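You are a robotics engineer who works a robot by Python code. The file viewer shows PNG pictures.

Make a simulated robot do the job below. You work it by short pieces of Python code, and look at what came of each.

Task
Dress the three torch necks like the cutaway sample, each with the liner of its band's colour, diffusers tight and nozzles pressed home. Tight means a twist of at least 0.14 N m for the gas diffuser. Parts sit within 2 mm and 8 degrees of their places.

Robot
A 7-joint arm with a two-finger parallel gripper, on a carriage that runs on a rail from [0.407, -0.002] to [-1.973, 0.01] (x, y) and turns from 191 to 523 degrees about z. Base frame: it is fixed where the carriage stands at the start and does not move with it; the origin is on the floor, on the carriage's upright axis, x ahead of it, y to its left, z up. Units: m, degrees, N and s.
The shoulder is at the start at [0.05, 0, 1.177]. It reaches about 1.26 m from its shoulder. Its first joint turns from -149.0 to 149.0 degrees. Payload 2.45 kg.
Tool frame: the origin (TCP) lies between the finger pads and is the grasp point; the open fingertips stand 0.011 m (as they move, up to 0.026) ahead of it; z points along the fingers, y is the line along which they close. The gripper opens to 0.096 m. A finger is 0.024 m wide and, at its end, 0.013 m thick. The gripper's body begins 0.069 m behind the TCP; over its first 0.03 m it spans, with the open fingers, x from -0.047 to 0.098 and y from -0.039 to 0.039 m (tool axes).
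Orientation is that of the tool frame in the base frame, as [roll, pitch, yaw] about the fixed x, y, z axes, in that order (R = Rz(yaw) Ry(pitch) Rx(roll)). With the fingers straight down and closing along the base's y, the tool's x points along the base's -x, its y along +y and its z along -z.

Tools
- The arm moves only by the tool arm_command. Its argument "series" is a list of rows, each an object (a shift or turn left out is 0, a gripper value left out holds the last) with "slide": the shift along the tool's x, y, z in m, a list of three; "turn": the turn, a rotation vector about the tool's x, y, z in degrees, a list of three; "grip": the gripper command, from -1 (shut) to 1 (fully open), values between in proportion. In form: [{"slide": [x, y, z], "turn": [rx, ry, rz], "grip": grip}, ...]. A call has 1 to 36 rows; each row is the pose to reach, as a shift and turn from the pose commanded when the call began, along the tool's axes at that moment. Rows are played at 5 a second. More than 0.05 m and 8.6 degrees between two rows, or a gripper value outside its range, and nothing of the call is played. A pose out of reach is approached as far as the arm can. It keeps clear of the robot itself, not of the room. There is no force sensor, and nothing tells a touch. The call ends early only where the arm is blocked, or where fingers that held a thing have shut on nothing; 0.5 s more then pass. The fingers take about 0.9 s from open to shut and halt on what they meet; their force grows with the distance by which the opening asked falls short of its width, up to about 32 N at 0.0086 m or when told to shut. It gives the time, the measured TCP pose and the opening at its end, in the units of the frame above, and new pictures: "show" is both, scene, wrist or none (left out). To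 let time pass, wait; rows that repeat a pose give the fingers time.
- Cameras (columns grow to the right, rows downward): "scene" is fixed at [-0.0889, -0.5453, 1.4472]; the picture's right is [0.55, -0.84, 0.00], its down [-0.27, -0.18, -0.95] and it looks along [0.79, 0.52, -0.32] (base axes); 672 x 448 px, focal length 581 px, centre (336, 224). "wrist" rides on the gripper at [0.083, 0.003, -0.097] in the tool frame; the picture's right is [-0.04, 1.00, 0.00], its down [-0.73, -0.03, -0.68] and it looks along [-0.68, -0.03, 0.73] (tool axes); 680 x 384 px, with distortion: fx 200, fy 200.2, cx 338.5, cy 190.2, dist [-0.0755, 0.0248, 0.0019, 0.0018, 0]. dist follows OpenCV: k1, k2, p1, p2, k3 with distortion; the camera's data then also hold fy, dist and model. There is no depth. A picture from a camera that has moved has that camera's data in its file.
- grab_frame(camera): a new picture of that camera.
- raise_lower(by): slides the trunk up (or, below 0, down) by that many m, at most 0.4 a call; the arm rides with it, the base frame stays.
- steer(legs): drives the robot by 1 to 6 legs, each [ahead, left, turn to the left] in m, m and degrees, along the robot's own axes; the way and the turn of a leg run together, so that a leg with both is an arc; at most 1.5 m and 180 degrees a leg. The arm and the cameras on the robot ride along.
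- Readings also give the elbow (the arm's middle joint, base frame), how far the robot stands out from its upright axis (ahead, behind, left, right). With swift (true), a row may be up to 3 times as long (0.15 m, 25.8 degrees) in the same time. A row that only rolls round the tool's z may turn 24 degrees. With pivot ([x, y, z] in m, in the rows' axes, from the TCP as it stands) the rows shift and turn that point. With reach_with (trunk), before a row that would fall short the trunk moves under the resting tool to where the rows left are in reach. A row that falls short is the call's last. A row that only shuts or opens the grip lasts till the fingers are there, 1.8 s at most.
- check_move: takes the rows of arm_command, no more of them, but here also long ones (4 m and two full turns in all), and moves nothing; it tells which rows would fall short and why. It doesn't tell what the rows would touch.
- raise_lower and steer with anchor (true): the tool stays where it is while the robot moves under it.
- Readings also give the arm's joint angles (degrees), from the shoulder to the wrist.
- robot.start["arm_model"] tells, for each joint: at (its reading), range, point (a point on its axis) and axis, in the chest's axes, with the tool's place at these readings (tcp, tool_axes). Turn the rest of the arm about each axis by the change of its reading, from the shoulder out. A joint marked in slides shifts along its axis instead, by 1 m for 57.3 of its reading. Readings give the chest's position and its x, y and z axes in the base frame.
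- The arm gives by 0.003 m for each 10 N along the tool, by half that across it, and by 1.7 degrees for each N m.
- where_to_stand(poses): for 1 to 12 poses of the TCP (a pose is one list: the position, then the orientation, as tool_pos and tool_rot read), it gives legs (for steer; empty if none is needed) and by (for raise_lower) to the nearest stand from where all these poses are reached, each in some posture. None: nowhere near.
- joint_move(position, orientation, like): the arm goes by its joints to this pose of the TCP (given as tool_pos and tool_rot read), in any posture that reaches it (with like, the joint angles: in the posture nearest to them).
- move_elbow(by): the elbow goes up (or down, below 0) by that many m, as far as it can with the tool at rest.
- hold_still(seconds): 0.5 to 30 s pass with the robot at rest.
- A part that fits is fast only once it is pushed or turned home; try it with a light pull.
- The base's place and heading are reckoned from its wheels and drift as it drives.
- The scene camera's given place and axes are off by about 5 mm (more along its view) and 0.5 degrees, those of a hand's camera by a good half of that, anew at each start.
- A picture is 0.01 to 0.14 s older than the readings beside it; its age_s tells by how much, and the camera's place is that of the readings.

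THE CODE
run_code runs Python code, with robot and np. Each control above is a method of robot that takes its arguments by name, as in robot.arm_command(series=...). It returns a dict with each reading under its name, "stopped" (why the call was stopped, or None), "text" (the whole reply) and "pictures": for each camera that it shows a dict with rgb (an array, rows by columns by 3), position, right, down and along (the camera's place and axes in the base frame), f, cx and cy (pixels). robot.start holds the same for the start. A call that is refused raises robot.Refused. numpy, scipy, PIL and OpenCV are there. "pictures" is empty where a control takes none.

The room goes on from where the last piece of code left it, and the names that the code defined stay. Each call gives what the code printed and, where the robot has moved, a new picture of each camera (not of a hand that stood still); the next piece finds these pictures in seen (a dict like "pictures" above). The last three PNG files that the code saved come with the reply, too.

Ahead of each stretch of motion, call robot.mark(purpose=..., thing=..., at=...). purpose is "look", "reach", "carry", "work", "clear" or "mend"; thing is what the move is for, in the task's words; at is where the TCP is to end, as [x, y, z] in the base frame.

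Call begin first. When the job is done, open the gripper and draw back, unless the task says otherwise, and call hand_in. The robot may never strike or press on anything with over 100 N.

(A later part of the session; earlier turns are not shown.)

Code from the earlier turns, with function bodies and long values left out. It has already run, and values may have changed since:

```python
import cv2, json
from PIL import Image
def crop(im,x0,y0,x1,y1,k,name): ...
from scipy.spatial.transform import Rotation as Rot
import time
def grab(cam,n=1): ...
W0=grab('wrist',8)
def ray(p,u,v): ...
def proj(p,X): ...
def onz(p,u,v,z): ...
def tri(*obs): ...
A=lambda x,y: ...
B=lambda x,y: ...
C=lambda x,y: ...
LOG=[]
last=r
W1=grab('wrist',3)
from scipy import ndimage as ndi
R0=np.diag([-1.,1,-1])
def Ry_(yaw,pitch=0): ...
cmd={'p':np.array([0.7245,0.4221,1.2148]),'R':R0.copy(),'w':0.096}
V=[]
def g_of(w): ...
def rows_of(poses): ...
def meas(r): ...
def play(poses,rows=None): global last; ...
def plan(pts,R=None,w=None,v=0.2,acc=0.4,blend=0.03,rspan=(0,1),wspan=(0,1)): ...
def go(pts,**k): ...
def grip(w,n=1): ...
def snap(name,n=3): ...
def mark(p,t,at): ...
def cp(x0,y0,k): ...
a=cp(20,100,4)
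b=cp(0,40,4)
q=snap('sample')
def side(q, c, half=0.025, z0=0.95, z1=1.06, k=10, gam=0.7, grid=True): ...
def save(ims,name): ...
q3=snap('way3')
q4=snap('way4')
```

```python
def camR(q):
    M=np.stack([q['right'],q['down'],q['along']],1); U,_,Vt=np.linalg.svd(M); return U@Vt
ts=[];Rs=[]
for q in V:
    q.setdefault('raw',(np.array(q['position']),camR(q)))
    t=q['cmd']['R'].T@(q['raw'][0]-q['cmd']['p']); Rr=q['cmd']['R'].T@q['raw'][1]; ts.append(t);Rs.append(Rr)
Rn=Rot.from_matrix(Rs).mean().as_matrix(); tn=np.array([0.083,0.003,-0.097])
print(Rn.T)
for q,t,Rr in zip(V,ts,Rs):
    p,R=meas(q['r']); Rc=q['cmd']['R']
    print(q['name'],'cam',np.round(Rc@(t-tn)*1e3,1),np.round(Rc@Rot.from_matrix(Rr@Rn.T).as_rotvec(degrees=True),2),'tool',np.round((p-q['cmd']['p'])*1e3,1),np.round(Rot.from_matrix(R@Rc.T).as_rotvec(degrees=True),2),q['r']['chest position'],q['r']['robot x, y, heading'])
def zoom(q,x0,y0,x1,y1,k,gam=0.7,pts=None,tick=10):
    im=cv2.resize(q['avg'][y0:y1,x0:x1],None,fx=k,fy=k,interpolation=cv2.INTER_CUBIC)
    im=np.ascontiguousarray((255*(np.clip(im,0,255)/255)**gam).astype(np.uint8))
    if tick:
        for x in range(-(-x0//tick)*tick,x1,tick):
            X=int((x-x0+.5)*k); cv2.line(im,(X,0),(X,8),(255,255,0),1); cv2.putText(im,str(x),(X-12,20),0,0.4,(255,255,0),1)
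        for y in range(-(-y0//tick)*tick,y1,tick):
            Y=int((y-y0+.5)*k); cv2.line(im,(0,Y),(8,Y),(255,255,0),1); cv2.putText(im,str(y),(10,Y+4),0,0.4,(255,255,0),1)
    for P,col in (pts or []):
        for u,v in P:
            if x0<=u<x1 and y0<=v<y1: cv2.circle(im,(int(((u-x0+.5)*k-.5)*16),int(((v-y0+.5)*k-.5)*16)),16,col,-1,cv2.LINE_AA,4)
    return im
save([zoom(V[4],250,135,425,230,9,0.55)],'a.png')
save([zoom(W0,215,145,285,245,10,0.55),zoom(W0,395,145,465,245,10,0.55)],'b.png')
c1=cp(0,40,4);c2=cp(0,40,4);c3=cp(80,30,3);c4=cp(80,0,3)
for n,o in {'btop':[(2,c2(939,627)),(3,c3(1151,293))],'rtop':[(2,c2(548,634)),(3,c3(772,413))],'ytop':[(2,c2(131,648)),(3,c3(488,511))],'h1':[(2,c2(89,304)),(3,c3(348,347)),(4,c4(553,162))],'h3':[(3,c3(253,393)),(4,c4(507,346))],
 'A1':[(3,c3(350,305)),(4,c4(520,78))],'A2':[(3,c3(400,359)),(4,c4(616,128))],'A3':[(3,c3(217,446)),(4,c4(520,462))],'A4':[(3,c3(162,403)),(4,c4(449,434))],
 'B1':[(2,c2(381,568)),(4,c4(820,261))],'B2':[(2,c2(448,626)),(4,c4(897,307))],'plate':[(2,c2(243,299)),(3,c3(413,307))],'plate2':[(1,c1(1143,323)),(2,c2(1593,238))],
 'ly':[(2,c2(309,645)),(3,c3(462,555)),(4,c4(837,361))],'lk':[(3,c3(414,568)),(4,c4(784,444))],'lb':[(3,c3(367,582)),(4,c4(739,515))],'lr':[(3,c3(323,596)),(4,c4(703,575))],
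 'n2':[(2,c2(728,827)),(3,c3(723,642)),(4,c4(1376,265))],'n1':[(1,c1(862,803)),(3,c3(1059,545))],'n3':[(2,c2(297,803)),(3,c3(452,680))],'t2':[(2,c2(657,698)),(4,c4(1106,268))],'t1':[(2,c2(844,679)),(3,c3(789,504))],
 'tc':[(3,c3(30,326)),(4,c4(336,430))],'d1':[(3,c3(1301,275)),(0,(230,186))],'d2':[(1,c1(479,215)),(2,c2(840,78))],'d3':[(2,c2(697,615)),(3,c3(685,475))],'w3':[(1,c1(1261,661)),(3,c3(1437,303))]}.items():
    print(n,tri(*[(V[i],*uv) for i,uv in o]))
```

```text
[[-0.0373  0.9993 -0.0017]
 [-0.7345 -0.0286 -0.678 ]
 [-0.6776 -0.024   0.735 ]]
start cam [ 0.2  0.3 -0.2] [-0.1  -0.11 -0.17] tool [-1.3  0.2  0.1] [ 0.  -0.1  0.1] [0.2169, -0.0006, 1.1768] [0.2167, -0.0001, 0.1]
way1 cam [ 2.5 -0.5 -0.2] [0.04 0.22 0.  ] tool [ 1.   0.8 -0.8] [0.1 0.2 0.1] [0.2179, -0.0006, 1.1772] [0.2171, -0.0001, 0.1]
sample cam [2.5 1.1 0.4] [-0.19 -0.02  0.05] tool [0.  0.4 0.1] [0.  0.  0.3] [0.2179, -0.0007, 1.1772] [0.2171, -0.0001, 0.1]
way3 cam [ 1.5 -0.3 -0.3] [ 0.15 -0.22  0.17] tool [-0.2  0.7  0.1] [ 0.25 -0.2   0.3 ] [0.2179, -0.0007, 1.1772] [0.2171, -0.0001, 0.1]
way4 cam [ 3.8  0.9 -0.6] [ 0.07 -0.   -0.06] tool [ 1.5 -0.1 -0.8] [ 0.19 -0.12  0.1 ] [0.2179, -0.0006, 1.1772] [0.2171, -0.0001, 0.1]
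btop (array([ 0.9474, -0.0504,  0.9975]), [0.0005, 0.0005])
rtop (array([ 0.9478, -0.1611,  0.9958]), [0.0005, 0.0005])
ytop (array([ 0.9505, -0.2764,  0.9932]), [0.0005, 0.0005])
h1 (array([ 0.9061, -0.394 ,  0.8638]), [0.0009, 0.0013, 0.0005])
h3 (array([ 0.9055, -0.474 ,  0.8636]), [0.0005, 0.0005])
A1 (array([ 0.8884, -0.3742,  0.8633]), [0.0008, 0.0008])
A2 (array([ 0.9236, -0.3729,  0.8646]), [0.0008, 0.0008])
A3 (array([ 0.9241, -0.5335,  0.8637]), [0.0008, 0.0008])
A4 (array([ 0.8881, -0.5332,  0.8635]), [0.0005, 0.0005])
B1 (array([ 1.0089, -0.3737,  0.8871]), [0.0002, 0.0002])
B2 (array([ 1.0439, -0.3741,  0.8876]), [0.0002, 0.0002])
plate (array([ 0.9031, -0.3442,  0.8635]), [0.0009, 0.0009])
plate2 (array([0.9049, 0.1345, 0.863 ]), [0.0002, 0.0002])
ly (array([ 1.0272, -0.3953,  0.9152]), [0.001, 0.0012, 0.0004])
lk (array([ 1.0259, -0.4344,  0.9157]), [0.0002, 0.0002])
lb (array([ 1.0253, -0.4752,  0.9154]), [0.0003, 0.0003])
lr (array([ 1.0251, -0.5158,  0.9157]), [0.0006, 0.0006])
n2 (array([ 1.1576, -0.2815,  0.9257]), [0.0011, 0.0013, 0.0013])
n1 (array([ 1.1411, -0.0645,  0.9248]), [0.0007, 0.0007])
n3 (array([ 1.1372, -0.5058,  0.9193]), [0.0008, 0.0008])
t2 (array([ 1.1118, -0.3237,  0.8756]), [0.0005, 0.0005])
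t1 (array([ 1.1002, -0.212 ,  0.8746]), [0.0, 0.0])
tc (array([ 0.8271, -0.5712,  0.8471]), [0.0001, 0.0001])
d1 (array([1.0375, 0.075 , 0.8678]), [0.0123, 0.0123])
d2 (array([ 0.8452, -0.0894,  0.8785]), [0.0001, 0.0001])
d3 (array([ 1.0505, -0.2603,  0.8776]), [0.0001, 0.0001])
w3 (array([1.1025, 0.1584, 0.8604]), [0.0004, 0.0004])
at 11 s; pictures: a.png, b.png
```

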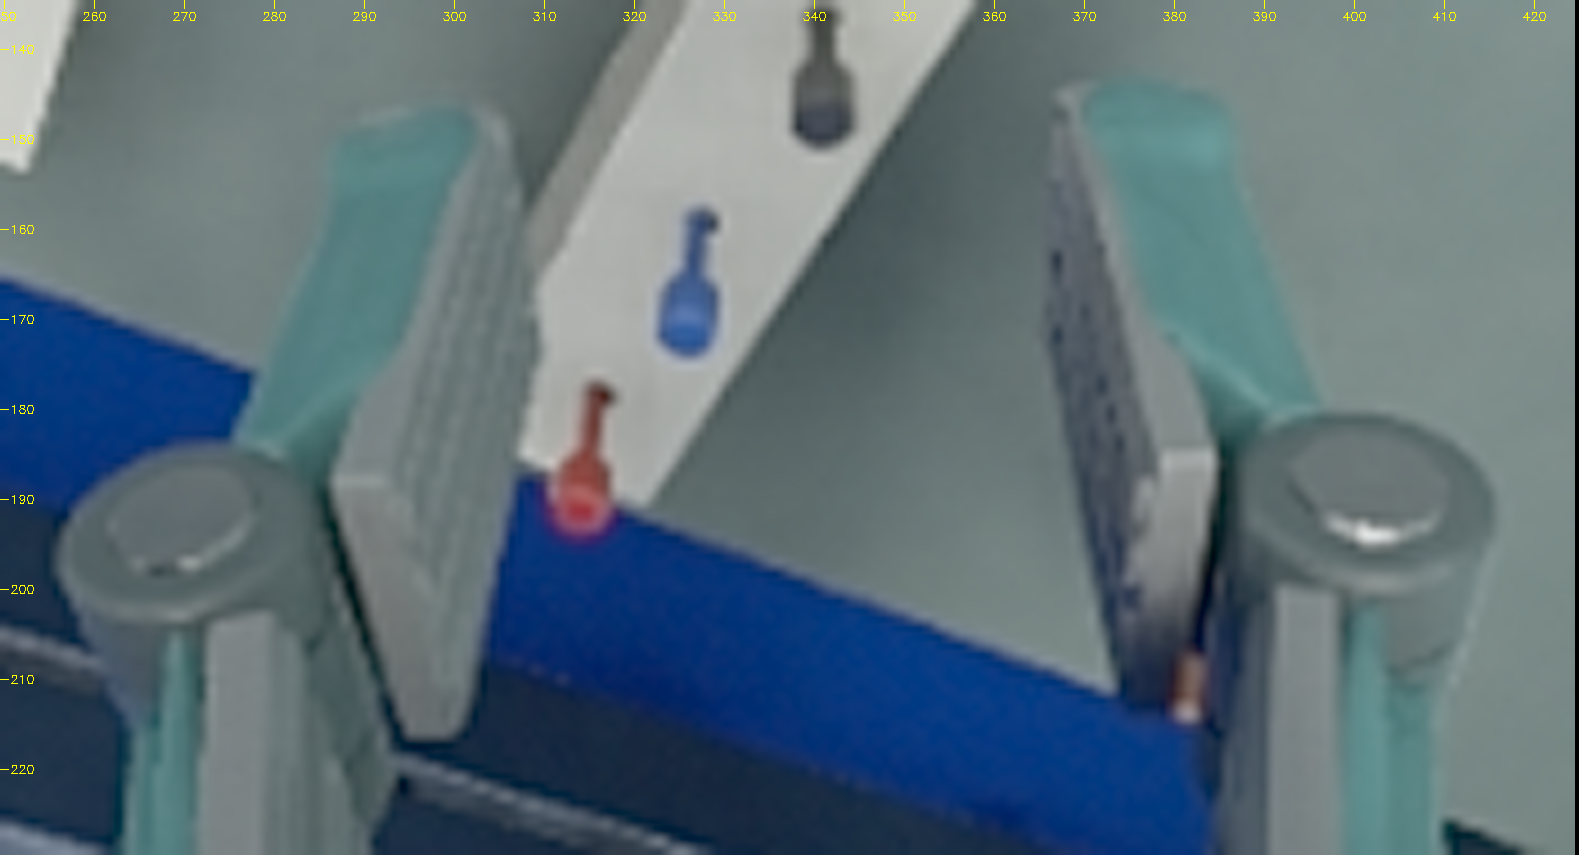

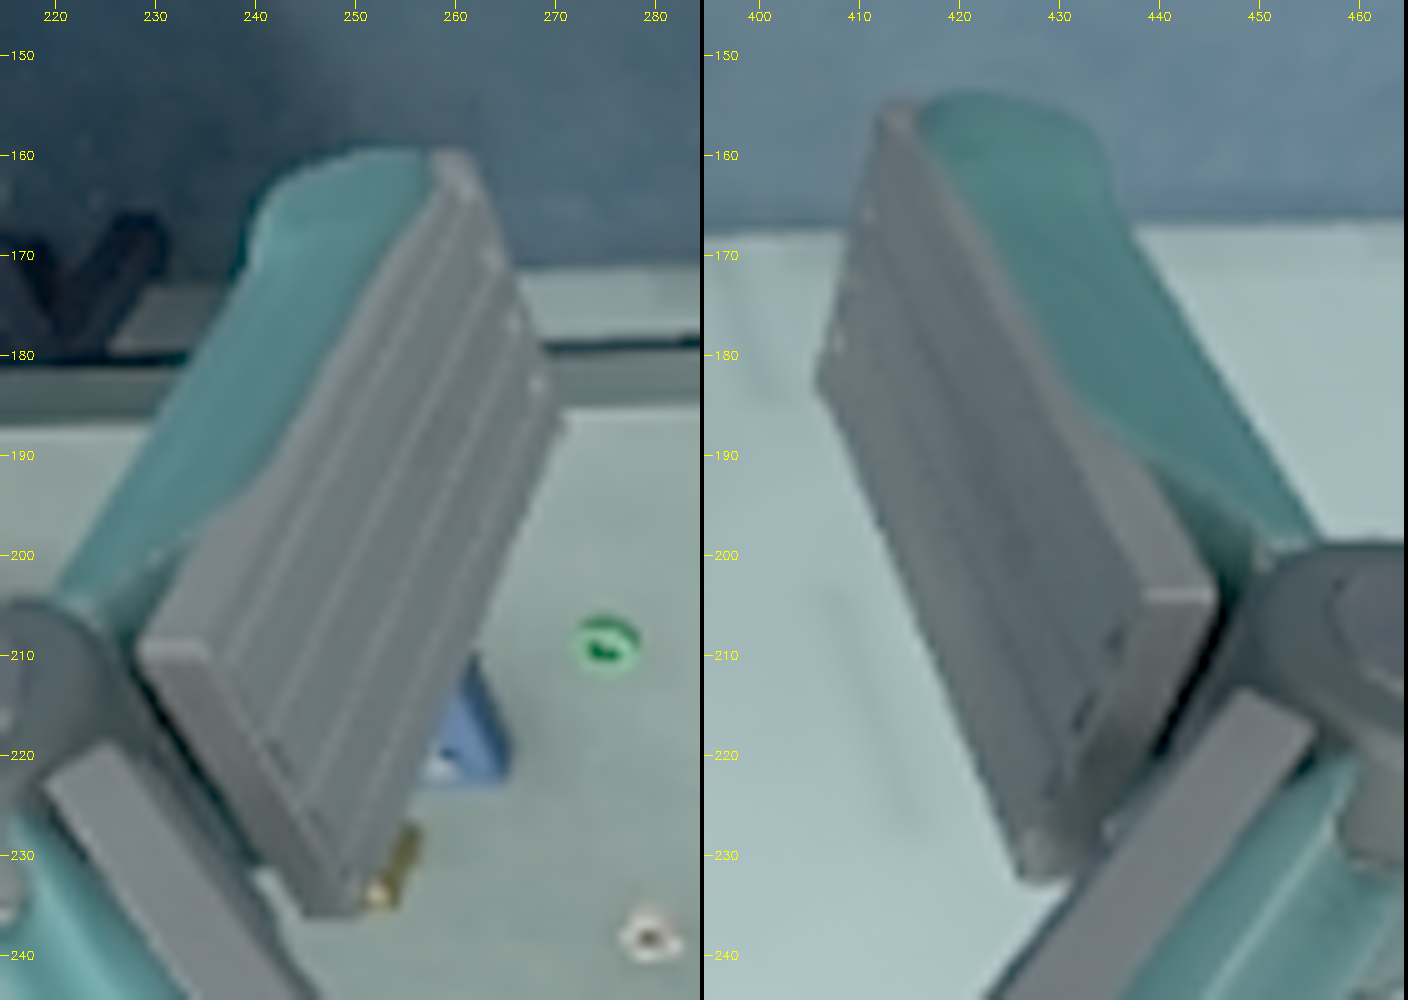

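```python
src=r'''
# all lengths in mm in this model
P={}; PRI={}
def par(n,v,s=None):
    P[n]=float(v)
    if s: PRI[n]=(float(v),s)
def rv(v): return cv2.Rodrigues(np.radians(np.array(v,float)))[0]
def vec(P,n,a,b): return np.array([P[f'{n}.{k}'] for k in range(a,b)])
def toolpose(P,i):
    c=V[i]['cmd']; return c['p']*1e3+vec(P,f'v{i}',0,3), rv(vec(P,f'v{i}',3,6))@c['R']
def campose(P,i):
    p,R=toolpose(P,i); return p+R@vec(P,'he',0,3), R@rv(vec(P,'he',3,6))@Rn
def pj(C,X):
    Y=(X-C[0])@C[1]; z=np.maximum(Y[:,2],1.); x=Y[:,0]/z; y=Y[:,1]/z
    r2=x*x+y*y; k=1-0.0755*r2+0.0248*r2*r2; p1,p2=.0019,.0018
    return np.stack([338.5+200.0*(x*k+2*p1*x*y+p2*(r2+2*x*x)),190.2+200.2*(y*k+p1*(r2+2*y*y)+2*p2*x*y)],1)+C[2] if len(C)>2 else np.stack([338.5+P['pp.0']+200.0*(x*k+2*p1*x*y+p2*(r2+2*x*x)),190.2+P['pp.1']+200.2*(y*k+p1*(r2+2*y*y)+2*p2*x*y)],1)
def cam(P,i): return campose(P,i)+(vec(P,'pp',0,2),)
def sync(i):
    c,R=campose(P,i); q=V[i]; q['position']=c/1e3; q['right'],q['down'],q['along']=R.T; q['cx']=338.5+P['pp.0']; q['cy']=190.2+P['pp.1']
def E(P,e): return e if not isinstance(e,str) else eval(_cc(e),{},P)
_C={}
def _cc(e):
    if e not in _C: _C[e]=compile(e,'e','eval')
    return _C[e]
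class Rev:
    def __init__(s,name,c,prof,circ,sil,tilt=(0,0),tool=False):
        s.name,s.c,s.prof,s.circ,s.sil,s.tilt,s.tool=name,c,prof,circ,sil,tilt,tool; s.v0,s.v1=0,1e9
    def frame(s,P,i):
        o=np.array([E(P,e) for e in s.c],float); t=[E(P,e) for e in s.tilt]
        R=rv([t[0],t[1],0]) if (t[0] or t[1]) else np.eye(3)
        if s.tool:   # hand frame = tool frame turned upright: x ahead, y left, z up
            p,Rt=toolpose(P,i); H=Rt@R0; return p+H@o,H@R
        return o,R
    def pts(s,P,i,C,kind,k,t):
        o,R=s.frame(P,i); c=R.T@(C[0]-o); a0=np.arctan2(c[1],c[0])
        r,z=[E(P,e) for e in s.prof[k]]
        if kind==0: L=np.stack([r*np.cos(a0+t*2*np.pi),r*np.sin(a0+t*2*np.pi),z+0*t],1)
        else:
            r2,z2=[E(P,e) for e in s.prof[k+1]]
            rc=r+(r2-r)*(c[2]-z)/(z2-z); a=a0+kind*np.arccos(np.clip(rc/np.hypot(c[0],c[1]),-1,1))
            rr=r+(r2-r)*t; L=np.stack([rr*np.cos(a),rr*np.sin(a),z+(z2-z)*t],1)
        return o+L@R.T
    def curves(s): return [(0,k) for k in s.circ]+[(g,k) for k in s.sil for g in(1,-1)]
    def hides(s,P,i,C,X,grow=0):
        from matplotlib.path import Path
    def inside(s,P,i,X):
        o,R=s.frame(P,i); L=(X-o)@R; r=np.hypot(L[...,0],L[...,1]); z=L[...,2]
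        pr=[[E(P,e) for e in p] for p in s.prof]; ins=np.zeros(r.shape,bool)
        for (r1,z1),(r2,z2) in zip(pr,pr[1:]):
            if z1!=z2: ins^=((z1>z)!=(z2>z))&(r<r1+(r2-r1)*(z-z1)/(z2-z1)-0.03*np.sign(z2-z1))
        return ins
    def mask(s,P,i,C):
        m=np.zeros((384,680),np.uint8); t=np.arange(16)/16; prev=None
        for k in range(len(s.prof)):
            X=s.pts(P,i,C,0,k,t)
            if ((X-C[0])@C[1][:,2]).min()<10: prev=None; continue
            u=np.clip(pj(C,X),-2000,2000)
            if prev is not None: cv2.fillConvexPoly(m,cv2.convexHull(np.round(np.vstack([u,prev])).astype(np.int32)),1)
            prev=u
        return m
class Lines:
    def __init__(s,name,c,segs): s.name,s.c,s.segs=name,c,segs; s.v0,s.v1=0,1e9
    def curves(s): return [(2,k) for k in range(len(s.segs))]
    def pts(s,P,i,C,kind,k,t):
        a,b=[np.array([E(P,e) for e in p],float) for p in s.segs[k]]; c=[E(P,e) for e in s.c]
        return np.array(c[:3])+(a+(b-a)*t[:,None])@rv([0,0,c[3]]).T
OB={}
def tipz(w): return float(np.interp(w,TIPW,TIPZ))
def fmask(i):
    w=V[i]['r']['gripper_width']*1e3; tz=tipz(w); m=np.zeros((384,680),np.uint8)
    C=(vec(P,'he',0,3),rv(vec(P,'he',3,6))@Rn)
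    for g in(1,-1):
        for bx in [[(x,w/2+y,tz+z) for x in(-12,12) for y in(0,13) for z in(0,-38)],[(x,w/2+y,tz+z) for x in(-13,19) for y,z in((3,-38),(3,-48),(18,-38),(18,-48),(11,-35),(11,-52))],[(x,y,z) for x in(-13,15) for y,z in((w/2+4,tz-45),(w/2+19,tz-45),(13,-72),(34,-72))]]:
            X=np.array(bx,float)*[1,g,1]; cv2.fillConvexPoly(m,cv2.convexHull(np.round(pj(C,X)).astype(np.int32)),1)
    cv2.fillConvexPoly(m,np.array([[175,384],[215,285],[280,269],[390,268],[455,285],[490,384]]),1)
    return cv2.dilate(m,np.ones((3,3),np.uint8))
def active(i): return [o for o in OB.values() if o.v0<=i<=o.v1]
def samples(i,names=None,step=1.5):
    C=cam(P,i); act=active(i); fm=fmask(i); out=[]
    ms={o.name:cv2.dilate(o.mask(P,i,C),np.ones((3,3),np.uint8)) for o in act if isinstance(o,Rev)}
    ds={o.name:np.linalg.norm((o.frame(P,i)[0]-C[0])[:2]) for o in act if isinstance(o,Rev)}
    for o in act:
        if names is not None and o.name not in names: continue
        bad=fm.copy(); near=[]
        for n,m in ms.items():
            if isinstance(o,Rev) and np.linalg.norm((OB[n].frame(P,i)[0]-o.frame(P,i)[0])[:2])<15: near.append(OB[n])
            elif not isinstance(o,Rev) or ds[n]<ds[o.name] or not getattr(o,'tool',0): bad|=m
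        for kind,k in o.curves():
            t=np.linspace(0,1,400) if kind==0 else np.linspace(.06,.94,100) if abs(kind)==1 else np.linspace(.01,.99,800)
            X=o.pts(P,i,C,kind,k,t); u=pj(C,X)
            ok=((X-C[0])@C[1][:,2]>20)&(u[:,0]>40)&(u[:,0]<640)&(u[:,1]>6)&(u[:,1]<378)
            if ok.sum()<3: continue
            d=np.gradient(u,axis=0); l=np.linalg.norm(d,axis=1); s=np.cumsum(l*ok)/(step*(3 if kind==2 else 1))
            ok&=np.r_[False,np.diff(np.floor(s+.5))>0]
            t,X,u,d=t[ok],X[ok],u[ok],d[ok]/np.maximum(l[ok,None],1e-9)
            ok=bad[np.round(u[:,1]).astype(int),np.round(u[:,0]).astype(int)]==0
            if near and len(t):
                D=C[0]-X; D/=np.linalg.norm(D,axis=1)[:,None]; Q=X[:,None]+D[:,None]*np.geomspace(.3,90,45)[None,:,None]
                for b in near: ok&=~b.inside(P,i,Q).any(1)
            if ok.any(): out.append(dict(i=i,o=o,kind=kind,k=k,t=t[ok],u=u[ok],n=np.stack([-d[ok,1],d[ok,0]],1)))
    return out
def measure(i,names=None,rad=2.,thr=4.,step=1.5):
    q=V[i]
    if 'spl' not in q: q['spl']=[ndi.spline_filter(q['avg'][...,c]).astype(np.float32) for c in range(3)]
    out=[]; s=np.arange(-rad-1,rad+1.01,.125)
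    for g in samples(i,names,step):
        n=g['n']; tt=np.stack([n[:,1],-n[:,0]],1)
        U=g['u'][:,None,None]+n[:,None,None]*s[None,:,None,None]+tt[:,None,None]*np.array([-.5,0,.5])[None,None,:,None]
        I=np.stack([ndi.map_coordinates(c,[U[...,1],U[...,0]],prefilter=False,mode='mirror').mean(2) for c in q['spl']],-1)
        G=np.linalg.norm(I[:,8:]-I[:,:-8],axis=-1); ss=s[4:-4]
        pk=np.zeros_like(G); pk[:,1:-1]=G[:,1:-1]*((G[:,1:-1]>=G[:,2:])&(G[:,1:-1]>G[:,:-2])); pk*=(abs(ss)<=rad)*np.exp(-.5*(ss/rad)**2)
        j=np.clip(pk.argmax(1),1,len(ss)-2); a=np.arange(len(j)); ok=pk[a,j]>thr
        den=G[a,j-1]-2*G[a,j]+G[a,j+1]; off=ss[j]+.125*.5*(G[a,j-1]-G[a,j+1])/np.where(abs(den)<1e-9,-1,den)
        if ok.any(): out.append(dict(g,t=g['t'][ok],n=n[ok],u=(g['u']+n*off[:,None])[ok],w=np.minimum(1,G[a,j][ok]/20)))
    return out
class Trk(dict):
    def __getitem__(s,k): s.used.add(k); return dict.__getitem__(s,k)
def edge_term(g,sig=.45):
    return lambda P,CC: (np.sum((pj(CC(g['i']),g['o'].pts(P,g['i'],CC(g['i']),g['kind'],g['k'],g['t']))-g['u'])*g['n'],1),g['w']/sig,.35)
def view_term(i,loose=1):
    q=V[i]; pm,Rm=meas(q['r'])
    def f(P,CC):
        p,R=toolpose(P,i); lg=lambda M:np.degrees(np.array([M[2,1]-M[1,2],M[0,2]-M[2,0],M[1,0]-M[0,1]])/2)
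        d=vec(P,f'v{i}',0,6)-vec(P,'off',0,6); lo=q.get('loose',1)
        return np.r_[(p-pm*1e3)/.55,lg(R@Rm.T)/.11,(p+R@vec(P,'nom',0,3)+vec(P,'cb',0,3)-q['raw'][0]*1e3)/.55,lg(R@rv(vec(P,'nom',3,6))@Rn@q['raw'][1].T)/.11,d[:3]/(.5*lo),d[3:]/(.12*lo)],1.,None
    return f
def solve(terms,free,it=4):
    free=list(free); ix={n:j for j,n in enumerate(free)}; N=len(free)
    def mk(Pp):
        ch={}
        def CC(i):
            if i not in ch: ch[i]=cam(Pp,i)
            return ch[i]
        return CC
    deps=[]
    for f in terms:
        T=Trk(P); T.used=set(); f(T,mk(T)); deps.append([n for n in T.used if n in ix])
    for _ in range(it):
        H=np.eye(N)*1e-3; b=np.zeros(N); C0=mk(P); PP={}; rs=[]
        for n in free: d=dict(P); d[n]+=1e-3; PP[n]=(d,mk(d))
        for f,dp in zip(terms,deps):
            if not dp: continue
            r,w,c=f(P,C0); w=w*np.ones(len(r))
            if c: w=w/np.sqrt(1+(r/c)**2); rs.append(r)
            J=np.stack([(f(*PP[n])[0]-r)*1e3*w for n in dp],1); jj=[ix[n] for n in dp]
            H[np.ix_(jj,jj)]+=J.T@J; b[jj]-=J.T@(r*w)
        for n in free:
            if n in PRI: v,s=PRI[n]; H[ix[n],ix[n]]+=1/s**2; b[ix[n]]-=(P[n]-v)/s**2
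        dx=np.linalg.solve(H,b)
        for n in free: P[n]+=dx[ix[n]]
    sd=np.sqrt(np.diag(np.linalg.inv(H))); SD.update({n:sd[ix[n]] for n in free})
    rs=np.concatenate(rs) if rs else np.zeros(1); return len(rs),float(np.median(abs(rs)))
SD={}
def addview(i):
    q=V[i]; q.setdefault('raw',(np.array(q['position']),camR(q)))
    for k in range(6): P.setdefault(f'v{i}.{k}',P[f'off.{k}'])
    sync(i)
def vp(i): return [f'v{i}.{k}' for k in range(6)]
def show(names): print('  '.join(f'{n}={P[n]:.2f}({SD.get(n,0):.2f})' for n in names))
def over(i,box,k,names=None,gam=.7,ms=None,tick=10,step=1.5):
    pts=[(g['u'],(255,0,255)) for g in samples(i,names,step)]+[(g['u'],(0,255,255)) for g in (ms or []) if g['i']==i]
    return zoom(V[i],*box,k,gam,pts,tick)
'''
open('ba.py','w').write(src); exec(src)
TIPW=[0,20,42,70,96]; TIPZ=[25,26,25,20,11]
for k,v in enumerate([83,3,-97,0,0,0]): par(f'he.{k}',v,3 if k<3 else .35); par(f'nom.{k}',v,.3 if k<3 else .2); par(f'off.{k}',0,1 if k<3 else .2)
for k in range(3): par(f'cb.{k}',0,2)
par('pp.0',0,.5);par('pp.1',0,.5)
for i in range(len(V)): addview(i)
PT={'btop':[(2,c2(939,627)),(3,c3(1151,293)),(1,c1(539,659))],'rtop':[(2,c2(548,634)),(3,c3(772,413)),(1,c1(201,668))],'ytop':[(2,c2(131,648)),(3,c3(488,511))],'h1':[(2,c2(89,304)),(3,c3(348,347)),(4,c4(553,162)),(0,a(121,238))],'h3':[(3,c3(253,393)),(4,c4(507,346))],
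 'A1':[(3,c3(350,305)),(4,c4(520,78))],'A2':[(3,c3(400,359)),(4,c4(616,128))],'A3':[(3,c3(217,446)),(4,c4(520,462))],'A4':[(3,c3(162,403)),(4,c4(449,434))],
 'B1':[(2,c2(381,568)),(4,c4(820,261))],'B2':[(2,c2(448,626)),(4,c4(897,307))],'plate':[(2,c2(243,299)),(3,c3(413,307))],'plate2':[(1,c1(1143,323)),(2,c2(1593,238))],
 'ly':[(2,c2(309,645)),(3,c3(462,555)),(4,c4(837,361))],'lk':[(3,c3(414,568)),(4,c4(784,444))],'lb':[(3,c3(367,582)),(4,c4(739,515))],'lr':[(3,c3(323,596)),(4,c4(703,575))],
 'n2':[(2,c2(728,827)),(3,c3(723,642)),(4,c4(1376,265)),(1,c1(531,822)),(0,a(487,518))],'n1':[(1,c1(862,803)),(3,c3(1059,545))],'n3':[(2,c2(297,803)),(3,c3(452,680))],'t2':[(2,c2(657,698)),(4,c4(1106,268))],'t1':[(2,c2(844,679)),(3,c3(789,504))],
 'tc':[(3,c3(30,326)),(4,c4(336,430))],'d2':[(1,c1(479,215)),(2,c2(840,78))],'d3':[(2,c2(697,615)),(3,c3(685,475))],'w3':[(1,c1(1261,661)),(3,c3(1437,303))],'g1':[(0,a(940,229)),(1,c1(1275,373)),(2,(429.5,116.8))],'bolt':[(0,a(832,237)),(1,c1(1103,380)),(2,c2(1539,303))],'stip':[(1,c1(775,775)),(2,c2(1381,779))]}
def pt_term(n,i,uv): return lambda P,CC:(pj(CC(i),vec(P,'pt'+n,0,3)[None])[0]-uv,1/.4,.6)
PTT=[];PTN=[]
for n,o in PT.items():
    X=tri(*[(V[i],*uv) for i,uv in o])[0]*1e3
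    for k in range(3): par(f'pt{n}.{k}',X[k]); PTN.append(f'pt{n}.{k}')
    PTT+=[pt_term(n,i,uv) for i,uv in o]
FC={95.9:[(261.5,159.3),(271.2,187),(250.7,236),(235,209.3),(412,154.5),(405.3,182.3),(426.3,233),(438.7,204)],42.1:[(305,146),(309.8,173),(301.3,216.7),(292.5,188.3),(367,143.8),(365.3,171),(374,214.5),(378.3,185.5)]}
par('fx',11.7,.5);par('fl',37,3);par('fw',0,.5);par('tip95.9',11,.4);par('tip42.1',25,2)
def f_term(w,uv):
    def f(P,CC):
        X=np.array([(x*P['fx'],g*(w+P['fw'])/2,P[f'tip{w}']-z*P['fl']) for g in(-1,1) for x,z in((1,0),(-1,0),(-1,1),(1,1))])
        return (pj((vec(P,'he',0,3),rv(vec(P,'he',3,6))@Rn,vec(P,'pp',0,2)),X)-uv).ravel(),1/.4,.8
    return f
FT=[f_term(w,np.array(uv)) for w,uv in FC.items()]
GL=[f'{n}.{k}' for n in('he','nom','off') for k in range(6)]+['cb.0','cb.1','cb.2','pp.0','pp.1','fx','fl','fw','tip95.9','tip42.1']
print(solve(PTT+FT+[view_term(i) for i in range(5)],GL+PTN+sum([vp(i) for i in range(5)],[]),8))
show(GL)
for i in range(5): show(vp(i)); sync(i)
for n in PT: print(n,np.round(vec(P,'pt'+n,0,3),1))
for f in FT: print(np.round(f(P,None)[0],1))
save([side(V[3],vec(P,'ptbtop',0,2)/1e3,z0=0.84,z1=1.01,k=7),side(V[2],vec(P,'ptrtop',0,2)/1e3,z0=0.84,z1=1.01,k=7),side(V[2],vec(P,'ptytop',0,2)/1e3,z0=0.84,z1=1.01,k=7),side(V[1],vec(P,'ptrtop',0,2)/1e3,z0=0.84,z1=1.01,k=7)],'a.png')
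```

```text
(168, 0.07743304252244343)
he.0=80.22(0.43)  he.1=5.20(0.29)  he.2=-95.05(0.67)  he.3=0.38(0.07)  he.4=0.06(0.16)  he.5=0.40(0.07)  nom.0=83.16(0.28)  nom.1=3.11(0.28)  nom.2=-97.00(0.30)  nom.3=0.08(0.06)  nom.4=0.01(0.06)  nom.5=0.14(0.06)  off.0=0.21(0.31)  off.1=0.36(0.31)  off.2=-0.23(0.31)  off.3=0.08(0.07)  off.4=-0.05(0.07)  off.5=0.14(0.07)  cb.0=2.10(0.43)  cb.1=0.12(0.43)  cb.2=0.07(0.45)  pp.0=-0.33(0.37)  pp.1=-0.02(0.45)  fx=11.50(0.10)  fl=42.75(0.30)  fw=0.39(0.32)  tip95.9=10.97(0.39)  tip42.1=25.00(0.44)
v0.0=-0.70(0.36)  v0.1=0.29(0.36)  v0.2=0.00(0.36)  v0.3=-0.01(0.06)  v0.4=-0.15(0.07)  v0.5=0.09(0.06)
v1.0=0.33(0.33)  v1.1=0.27(0.34)  v1.2=-0.71(0.34)  v1.3=0.16(0.06)  v1.4=0.14(0.07)  v1.5=0.12(0.06)
v2.0=0.14(0.31)  v2.1=0.48(0.34)  v2.2=0.29(0.32)  v2.3=-0.09(0.06)  v2.4=-0.02(0.07)  v2.5=0.18(0.06)
v3.0=0.20(0.32)  v3.1=0.53(0.34)  v3.2=-0.21(0.33)  v3.3=0.25(0.06)  v3.4=-0.18(0.07)  v3.5=0.25(0.06)
v4.0=1.12(0.35)  v4.1=0.33(0.36)  v4.2=-0.60(0.35)  v4.3=0.09(0.07)  v4.4=-0.05(0.07)  v4.5=0.10(0.07)
btop [948.5 -50.4 995.1]
rtop [ 947.1 -160.2  995.3]
ytop [ 948.7 -273.5  993.8]
h1 [ 905.2 -396.   861.7]
h3 [ 904.4 -476.6  860.9]
A1 [ 887.6 -376.3  860. ]
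A2 [ 923.  -375.2  861.2]
A3 [ 922.9 -536.3  861.3]
A4 [ 886.6 -536.   861.1]
B1 [1008.1 -376.2  885.7]
B2 [1043.1 -376.7  886. ]
plate [ 901.8 -342.7  864.1]
plate2 [906.  135.  859.3]
ly [1026.6 -397.4  913.1]
lk [1025.8 -437.4  912.4]
lb [1025.  -478.1  912.6]
lr [1024.5 -518.4  913.4]
n2 [1158.6 -283.7  922.7]
n1 [1142.1  -65.4  922.4]
n3 [1130.2 -498.3  922.5]
t2 [1111.5 -326.6  873.3]
t1 [1098.8 -212.   873.9]
tc [ 825. -574.  845.]
d2 [844.7 -89.2 876.7]
d3 [1048.6 -259.6  877.7]
w3 [1105.6  158.2  855.9]
g1 [931.9 184.9 856.5]
bolt [923.6 116.9 870.7]
stip [ 948.9   59.8 1042.1]
[-0.9  0.1 -1.  -0.8  0.5  0.8  0.2  0.   0.9 -0.5  0.9 -0.2 -1.1  0.2 -1.   0. ]
[-0.2  0.2 -0.3 -0.2  0.3 -0.2  1.7 -0.2  0.3  0.   0.4  0.  -1.3  0.3 -2.4  0.2]
at 11 s; pictures: a.png
```

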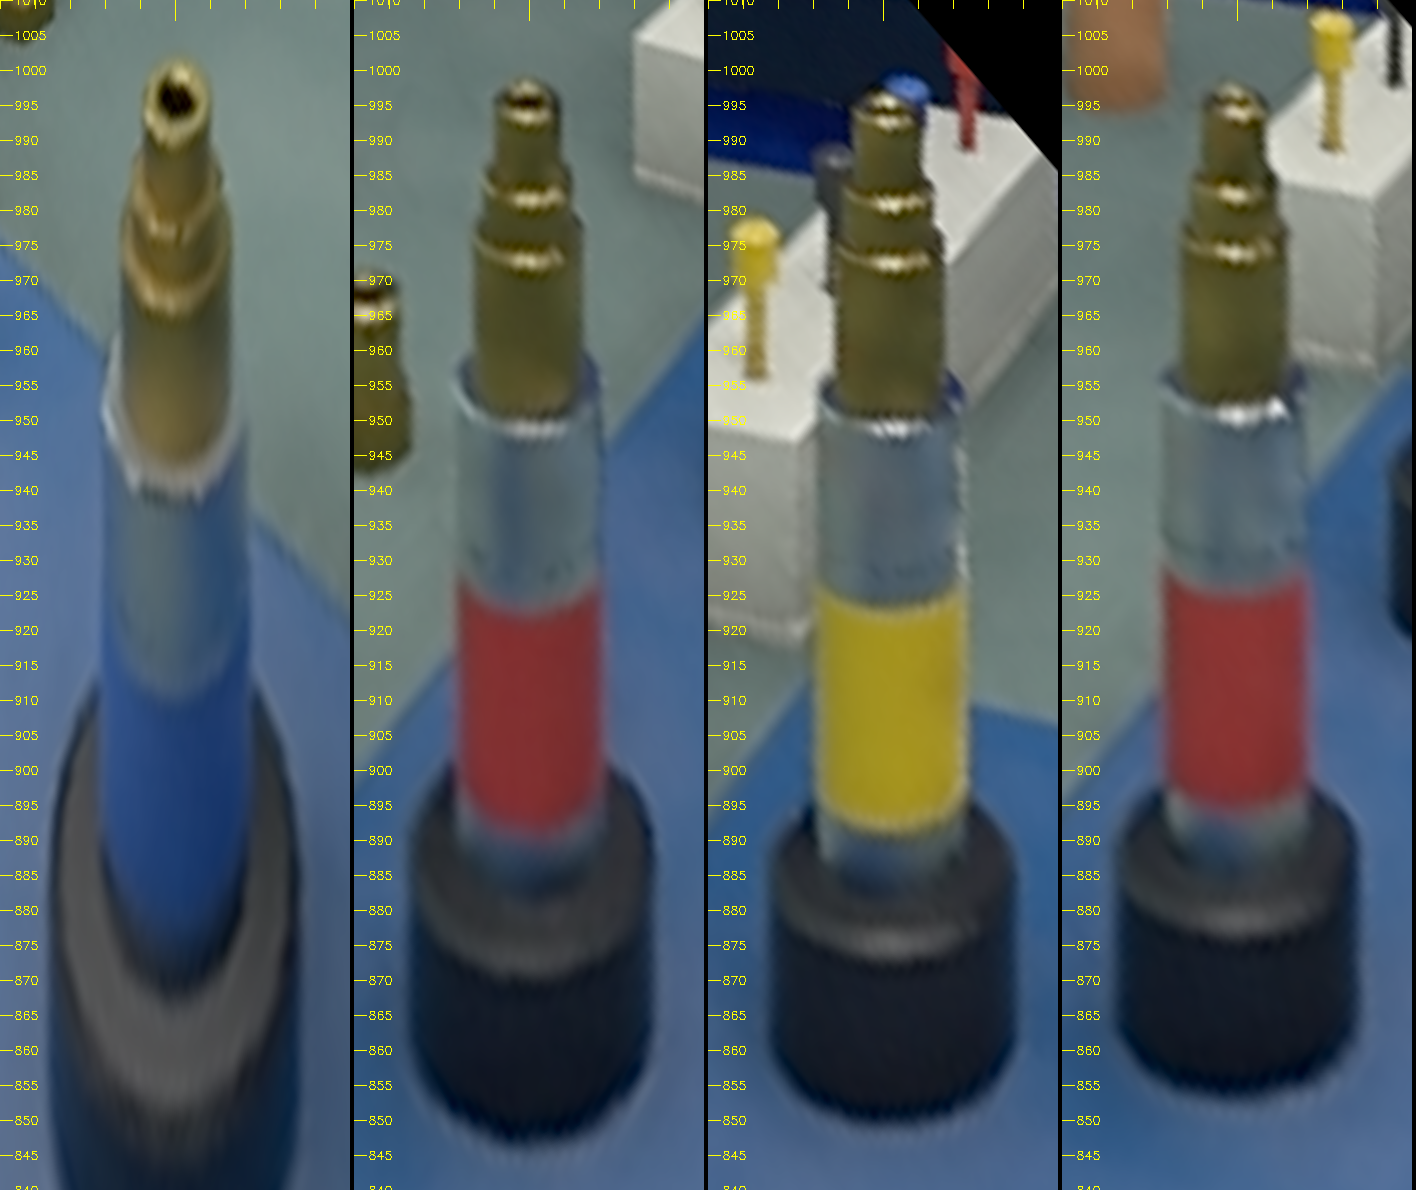

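```python
def pj(C,X):
    Y=(X-C[0])@C[1]; z=np.maximum(Y[:,2],1.); x=Y[:,0]/z; y=Y[:,1]/z; I=C[2] if len(C)>2 else vec(P,'pp',0,4)
    r2=x*x+y*y; k=1+(-0.0755+I[3]*.01)*r2+0.0248*r2*r2; p1,p2=.0019,.0018
    return np.stack([338.5+I[0]+(200.0+I[2])*(x*k+2*p1*x*y+p2*(r2+2*x*x)),190.2+I[1]+(200.2+I[2])*(y*k+p1*(r2+2*y*y)+2*p2*x*y)],1)
def cam(P,i): return campose(P,i)+(vec(P,'pp',0,4),)
def sync(i):
    c,R=campose(P,i); q=V[i]; q['position']=c/1e3; q['right'],q['down'],q['along']=R.T; q['cx']=338.5+P['pp.0']; q['cy']=190.2+P['pp.1']; q['f']=200+P['pp.2']; q['fy']=200.2+P['pp.2']; q['dist']=np.array([-0.0755+P['pp.3']*.01,.0248,.0019,.0018,0])
par('pp.2',0,1.);par('pp.3',0,.3); GL+=['pp.2','pp.3']
SH=[]
def sh(s=1.5,**k):
    for n,v in k.items(): par(n,v,s); SH.append(n) if n not in SH else None
sh(3,zt=847,zp=862)
sh(cr=17.5,cz=884,br=10.4,bz0=897,bz1=927,nz0=955,nr1=7.7,nz1=976.5,nr2=6.3,nz2=984.5,nr3=4.8,nz3=995.3,nb=2.3)
neckprof=[('cr','zp'),('cr','cz'),('cr-2','cz+2'),(10,'cz+2'),(10,'bz0'),('br','bz0'),('br','bz1'),(10,'bz1'),(10,'nz0'),('nr1','nz0'),('nr1','nz1'),('nr2','nz1'),('nr2','nz2'),('nr3','nz2'),('nr3','nz3-.3'),('nb','nz3'),('nb','nz3-40'),(0,'nz3-40')]
def put(n,x,y,prof,circ,sil,z='zt'):
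    sh(5,**{n+'x':x,n+'y':y}); OB[n]=Rev(n,(n+'x',n+'y',z),prof,circ,sil)
for n,x,y in [('NB',948.5,-50.4),('NR',947.7,-161),('NY',947,-271.5)]: put(n,x,y,neckprof,[0,6,14,15],[0,5,9,11,13],0)
put('NS',949,60,neckprof[:9]+[(13.5,955),(13.5,1015),(9.5,1043),(0,1043)],[0],[0],0)
sh(zr=13.5,zh1=50,zr2=9.7,zh=76,zb=7.7)
nozprof=[('zr',0),('zr','zh1'),('zr2','zh'),('zb','zh'),('zr-2','zh1'),('zr-2',0),('zr',0)]
for n in('n1','n2','n3'): put(n,P[f'pt{n}.0'],P[f'pt{n}.1'],nozprof,[0,2,3],[0,1])
def rect(a,b,z=0): return [[('-'+a,'-'+b,z),('-'+a,b,z)],[('-'+a,b,z),(a,b,z)],[(a,b,z),(a,'-'+b,z)],[(a,'-'+b,z),('-'+a,'-'+b,z)]]
sh(5,Ax=905,Ay=-456,Az=861,Aa=0,Aw=17.8,Al=80,Bx=1025.3,By=-457,Bz=886,Ba=0,Bw=17.6,Bl=80)
OB['A']=Lines('A',('Ax','Ay','Az','Aa'),rect('Aw','Al')); OB['B']=Lines('B',('Bx','By','Bz','Ba'),rect('Bw','Bl'))
for n,i,uv,z in [('g1',2,(429.5,116.8),854),('g2',1,(437.5,124.3),854),('g3',1,(429,176),854),('w1',1,(424.3,158.5),858),('w2',2,(480.5,176.8),858),('w3',3,c3(1437,303),858),('i1',1,c1(1551,368),868),('i2',1,c1(1452,557),868),('i3',1,c1(782,610),868),('i3',3,c3(957,373),868),('d1',3,c3(1301,275),877),('t3',3,c3(646,561),874),('t?',3,c3(977,455),874),('TL',1,(497.5,59),847),('TB',2,(469,263),847)]:
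    print(n,onz(V[i],*uv,z/1e3)*1e3)
print(tri((V[1],*c1(782,610)),(V[3],*c3(957,373))), tri((V[1],*c1(1551,368)),(V[2],513.3,117)))
save([side(V[1],(1.045,-0.094),z0=0.83,z1=0.89,k=8),side(V[2],(0.9275,0.299),z0=0.83,z1=0.89,k=8),side(V[2],(1.0486,-0.2596),z0=0.83,z1=0.89,k=8),side(V[1],(0.8447,-0.0892),z0=0.83,z1=0.89,k=8)],'a.png')
save([side(V[2],(1.0988,-0.212),z0=0.83,z1=0.89,k=8),side(V[3],(1.1056,0.158),z0=0.83,z1=0.89,k=8),side(V[2],(0.932,0.185),z0=0.83,z1=0.89,k=8),side(V[2],(0.923,0.385),z0=0.83,z1=0.89,k=8)],'b.png')
save([over(3,(120,20,600,280),3)],'c.png')
```

```text
g1 [933.763  186.2912 854.    ]
g2 [924.0288 381.6915 854.    ]
g3 [1033.2385  395.3624  854.    ]
w1 [988.3252 373.6808 858.    ]
w2 [1045.7509  307.8912  858.    ]
w3 [1103.8153  156.2316  858.    ]
i1 [928.0855 296.7805 868.    ]
i2 [1024.3417  260.9004  868.    ]
i3 [1044.6014  -89.2937  868.    ]
i3 [1045.8252  -93.3664  868.    ]
d1 [1045.2044   71.559   877.    ]
t3 [1113.1801 -325.7311  874.    ]
t? [1102.9842  -93.698   874.    ]
TL [832.3564 443.0225 847.    ]
TB [1396.6832  435.8214  847.    ]
(array([ 1.048 , -0.0931,  0.8645]), [0.0002, 0.0002]) (array([0.9276, 0.2963, 0.8708]), [0.0008, 0.0008])
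at 11 s; pictures: a.png, b.png, c.png
```

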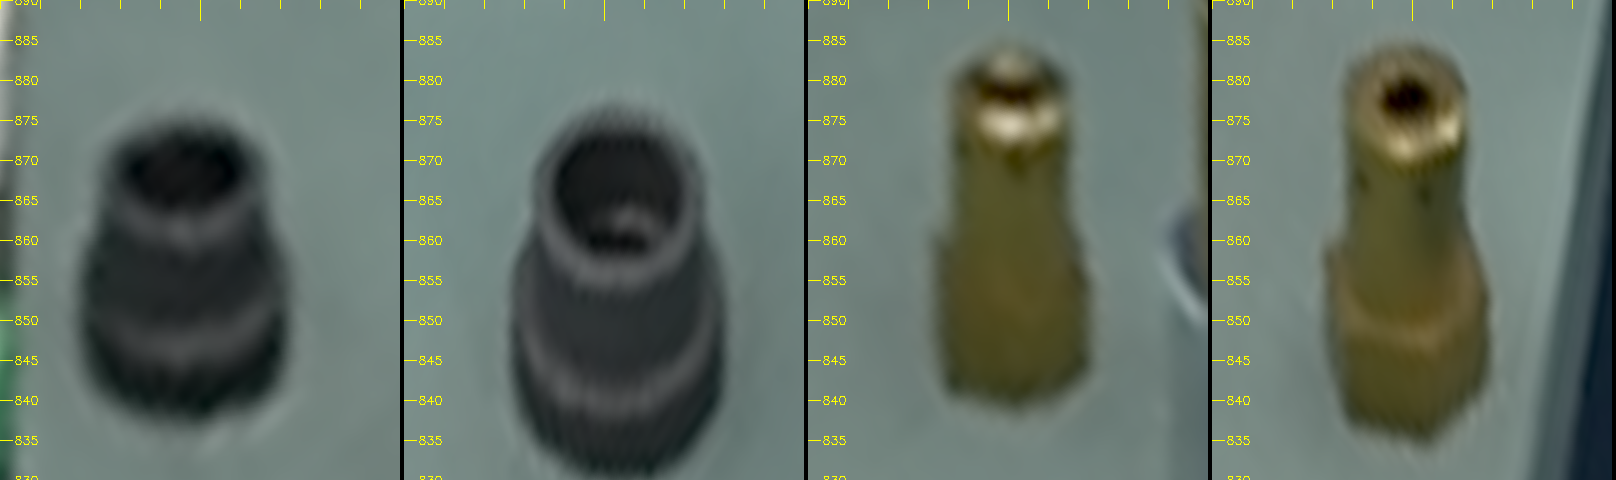

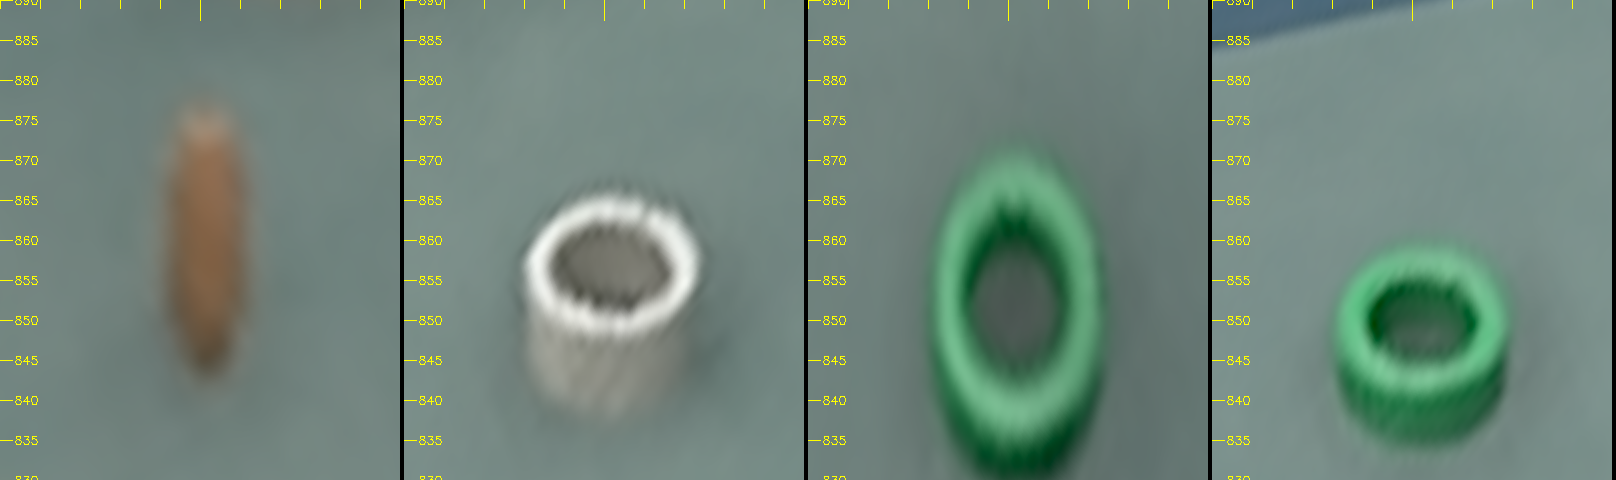

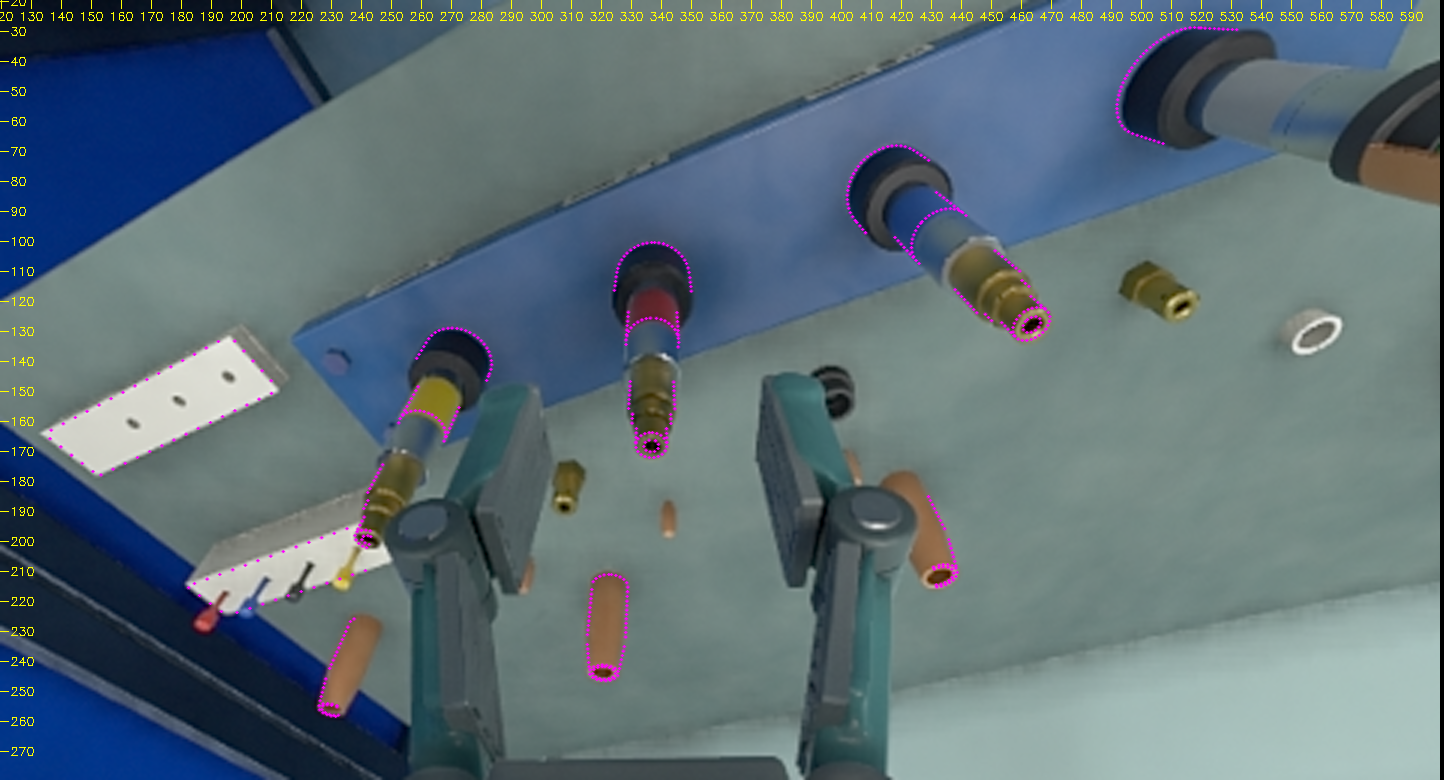

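```python
src=src.replace("elif not isinstance(o,Rev) or ds[n]<ds[o.name] or not getattr(o,'tool',0): bad|=m","elif not isinstance(o,Rev) or ds[n]<ds[o.name]: bad|=m")
exec(src[src.index('def samples'):src.index('def measure')])
sh(ir=13.3,ih1=8,ir2=10.7,ih=21,ib=8.1,gr=10.6,gh=7,gb=6.7,wr=10.6,wh=11,wb=8,dr=10,dh1=11,dr2=7.6,dh=32,db=3.3,tr0=3,th0=5,tr=5,th1=22,tr2=2.8,th=29)
insprof=[('ir',0),('ir','ih1'),('ir2','ih1'),('ir2','ih'),('ib','ih'),('ib',0),('ir',0)]
gprof=[('gr',0),('gr','gh'),('gb','gh'),('gb',0),('gr',0)]
wprof=[('wr',0),('wr','wh'),('wb','wh'),('wb',0),('wr',0)]
dprof=[('dr',0),('dr','dh1'),('dr2','dh1'),('dr2','dh-.4'),('db','dh'),('db',0),('dr',0)]
tprof=[('tr0',0),('tr0','th0'),('tr','th0'),('tr','th1'),('tr2','th'),(0,'th')]
for n,x,y in [('i1',928,297.5),('i2',1026,261),('i3',1047,-93)]: put(n,x,y,insprof,[0,3,4],[0,2])
for n,x,y in [('g1',933.8,186.3),('g2',924,382.5),('g3',1034,396)]: put(n,x,y,gprof,[0,1,2],[0])
for n,x,y in [('w1',989,374),('w2',1046.5,308.5),('w3',1105,157.5)]: put(n,x,y,wprof,[1,2],[])
for n,x,y in [('d1',1045.2,71.5),('d2',844.7,-89.2),('d3',1048.6,-259.6)]: put(n,x,y,dprof,[3,4],[2])
for n,x,y in [('t1',1098.8,-212),('t2',1111.5,-326.6),('t3',1103,-93.7)]: put(n,x,y,tprof,[2,4],[2,3])
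sh(lr=3.6,lh=10,ls=1.6,lz=913,lL=60)
linprof=[(0,'-lL'),('ls','-lL'),('ls',-26),('ls','-lh'),('lr','-lh'),('lr',0),(0,0)]
for n in('ly','lk','lb','lr'):
    m='L'+n[1]; sh(5,**{m+'x':P[f'pt{n}.0'],m+'y':P[f'pt{n}.1']}); sh(2,**{m+'a':0.01,m+'b':0.01}); OB[m]=Rev(m,(m+'x',m+'y','lz'),linprof,[4,5],[2,4],tilt=(m+'a',m+'b'))
sh(6,Tx=1110,Ty=-67,Ta=-.45,Tw=282,Tl=508,Fx=948,Fy=-105,Fa=-.45,Fw=45,Fl=240)
OB['T']=Lines('T',('Tx','Ty','zt','Ta'),rect('Tw','Tl')[1:]); OB['F']=Lines('F',('Fx','Fy','zp-.4','Fa'),rect('Fw','Fl')[2:3])
def full(views,rads=(2,1.5,1),extra=[],fixed=[],thr=4):
    global MS
    for rad in rads:
        MS=sum([measure(i,rad=rad,thr=thr) for i in views],[])
        print(solve([edge_term(g) for g in MS]+FT+[view_term(i) for i in views]+extra,[n for n in GL+SH+sum([vp(i) for i in views],[]) if n not in fixed],3))
    for i in views: sync(i)
t=time.time(); full(range(5),(2.5,2,1.5,1)); print(time.time()-t)
show(GL); show(SH)
for i in range(5): show(vp(i))
save([over(2,(120,30,600,280),3,ms=MS,tick=20)],'a.png');save([over(4,(180,0,580,250),4,ms=MS,tick=20)],'b.png')
```

```text
Traceback (most recent call last):
  File "code11", line 26, in <module>
    t=time.time(); full(range(5),(2.5,2,1.5,1)); print(time.time()-t)
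                   ~~~~^^^^^^^^^^^^^^^^^^^^^^^^
  File "code11", line 24, in full
    print(solve([edge_term(g) for g in MS]+FT+[view_term(i) for i in views]+extra,[n for n in GL+SH+sum([vp(i) for i in views],[]) if n not in fixed],3))
          ~~~~~^^^^^^^^^^^^^^^^^^^^^^^^^^^^^^^^^^^^^^^^^^^^^^^^^^^^^^^^^^^^^^^^^^^^^^^^^^^^^^^^^^^^^^^^^^^^^^^^^^^^^^^^^^^^^^^^^^^^^^^^^^^^^^^^^^^^^^^^^
  File "code9", line 188, in f
    return (pj((vec(P,'he',0,3),rv(vec(P,'he',3,6))@Rn,vec(P,'pp',0,2)),X)-uv).ravel(),1/.4,.8
            ~~^^^^^^^^^^^^^^^^^^^^^^^^^^^^^^^^^^^^^^^^^^^^^^^^^^^^^^^^^^^^
  File "code10", line 3, in pj
    r2=x*x+y*y; k=1+(-0.0755+I[3]*.01)*r2+0.0248*r2*r2; p1,p2=.0019,.0018
                             ~^^^
IndexError: index 3 is out of bounds for axis 0 with size 2
at 11 s; pictures: none, as the robot has not moved
```

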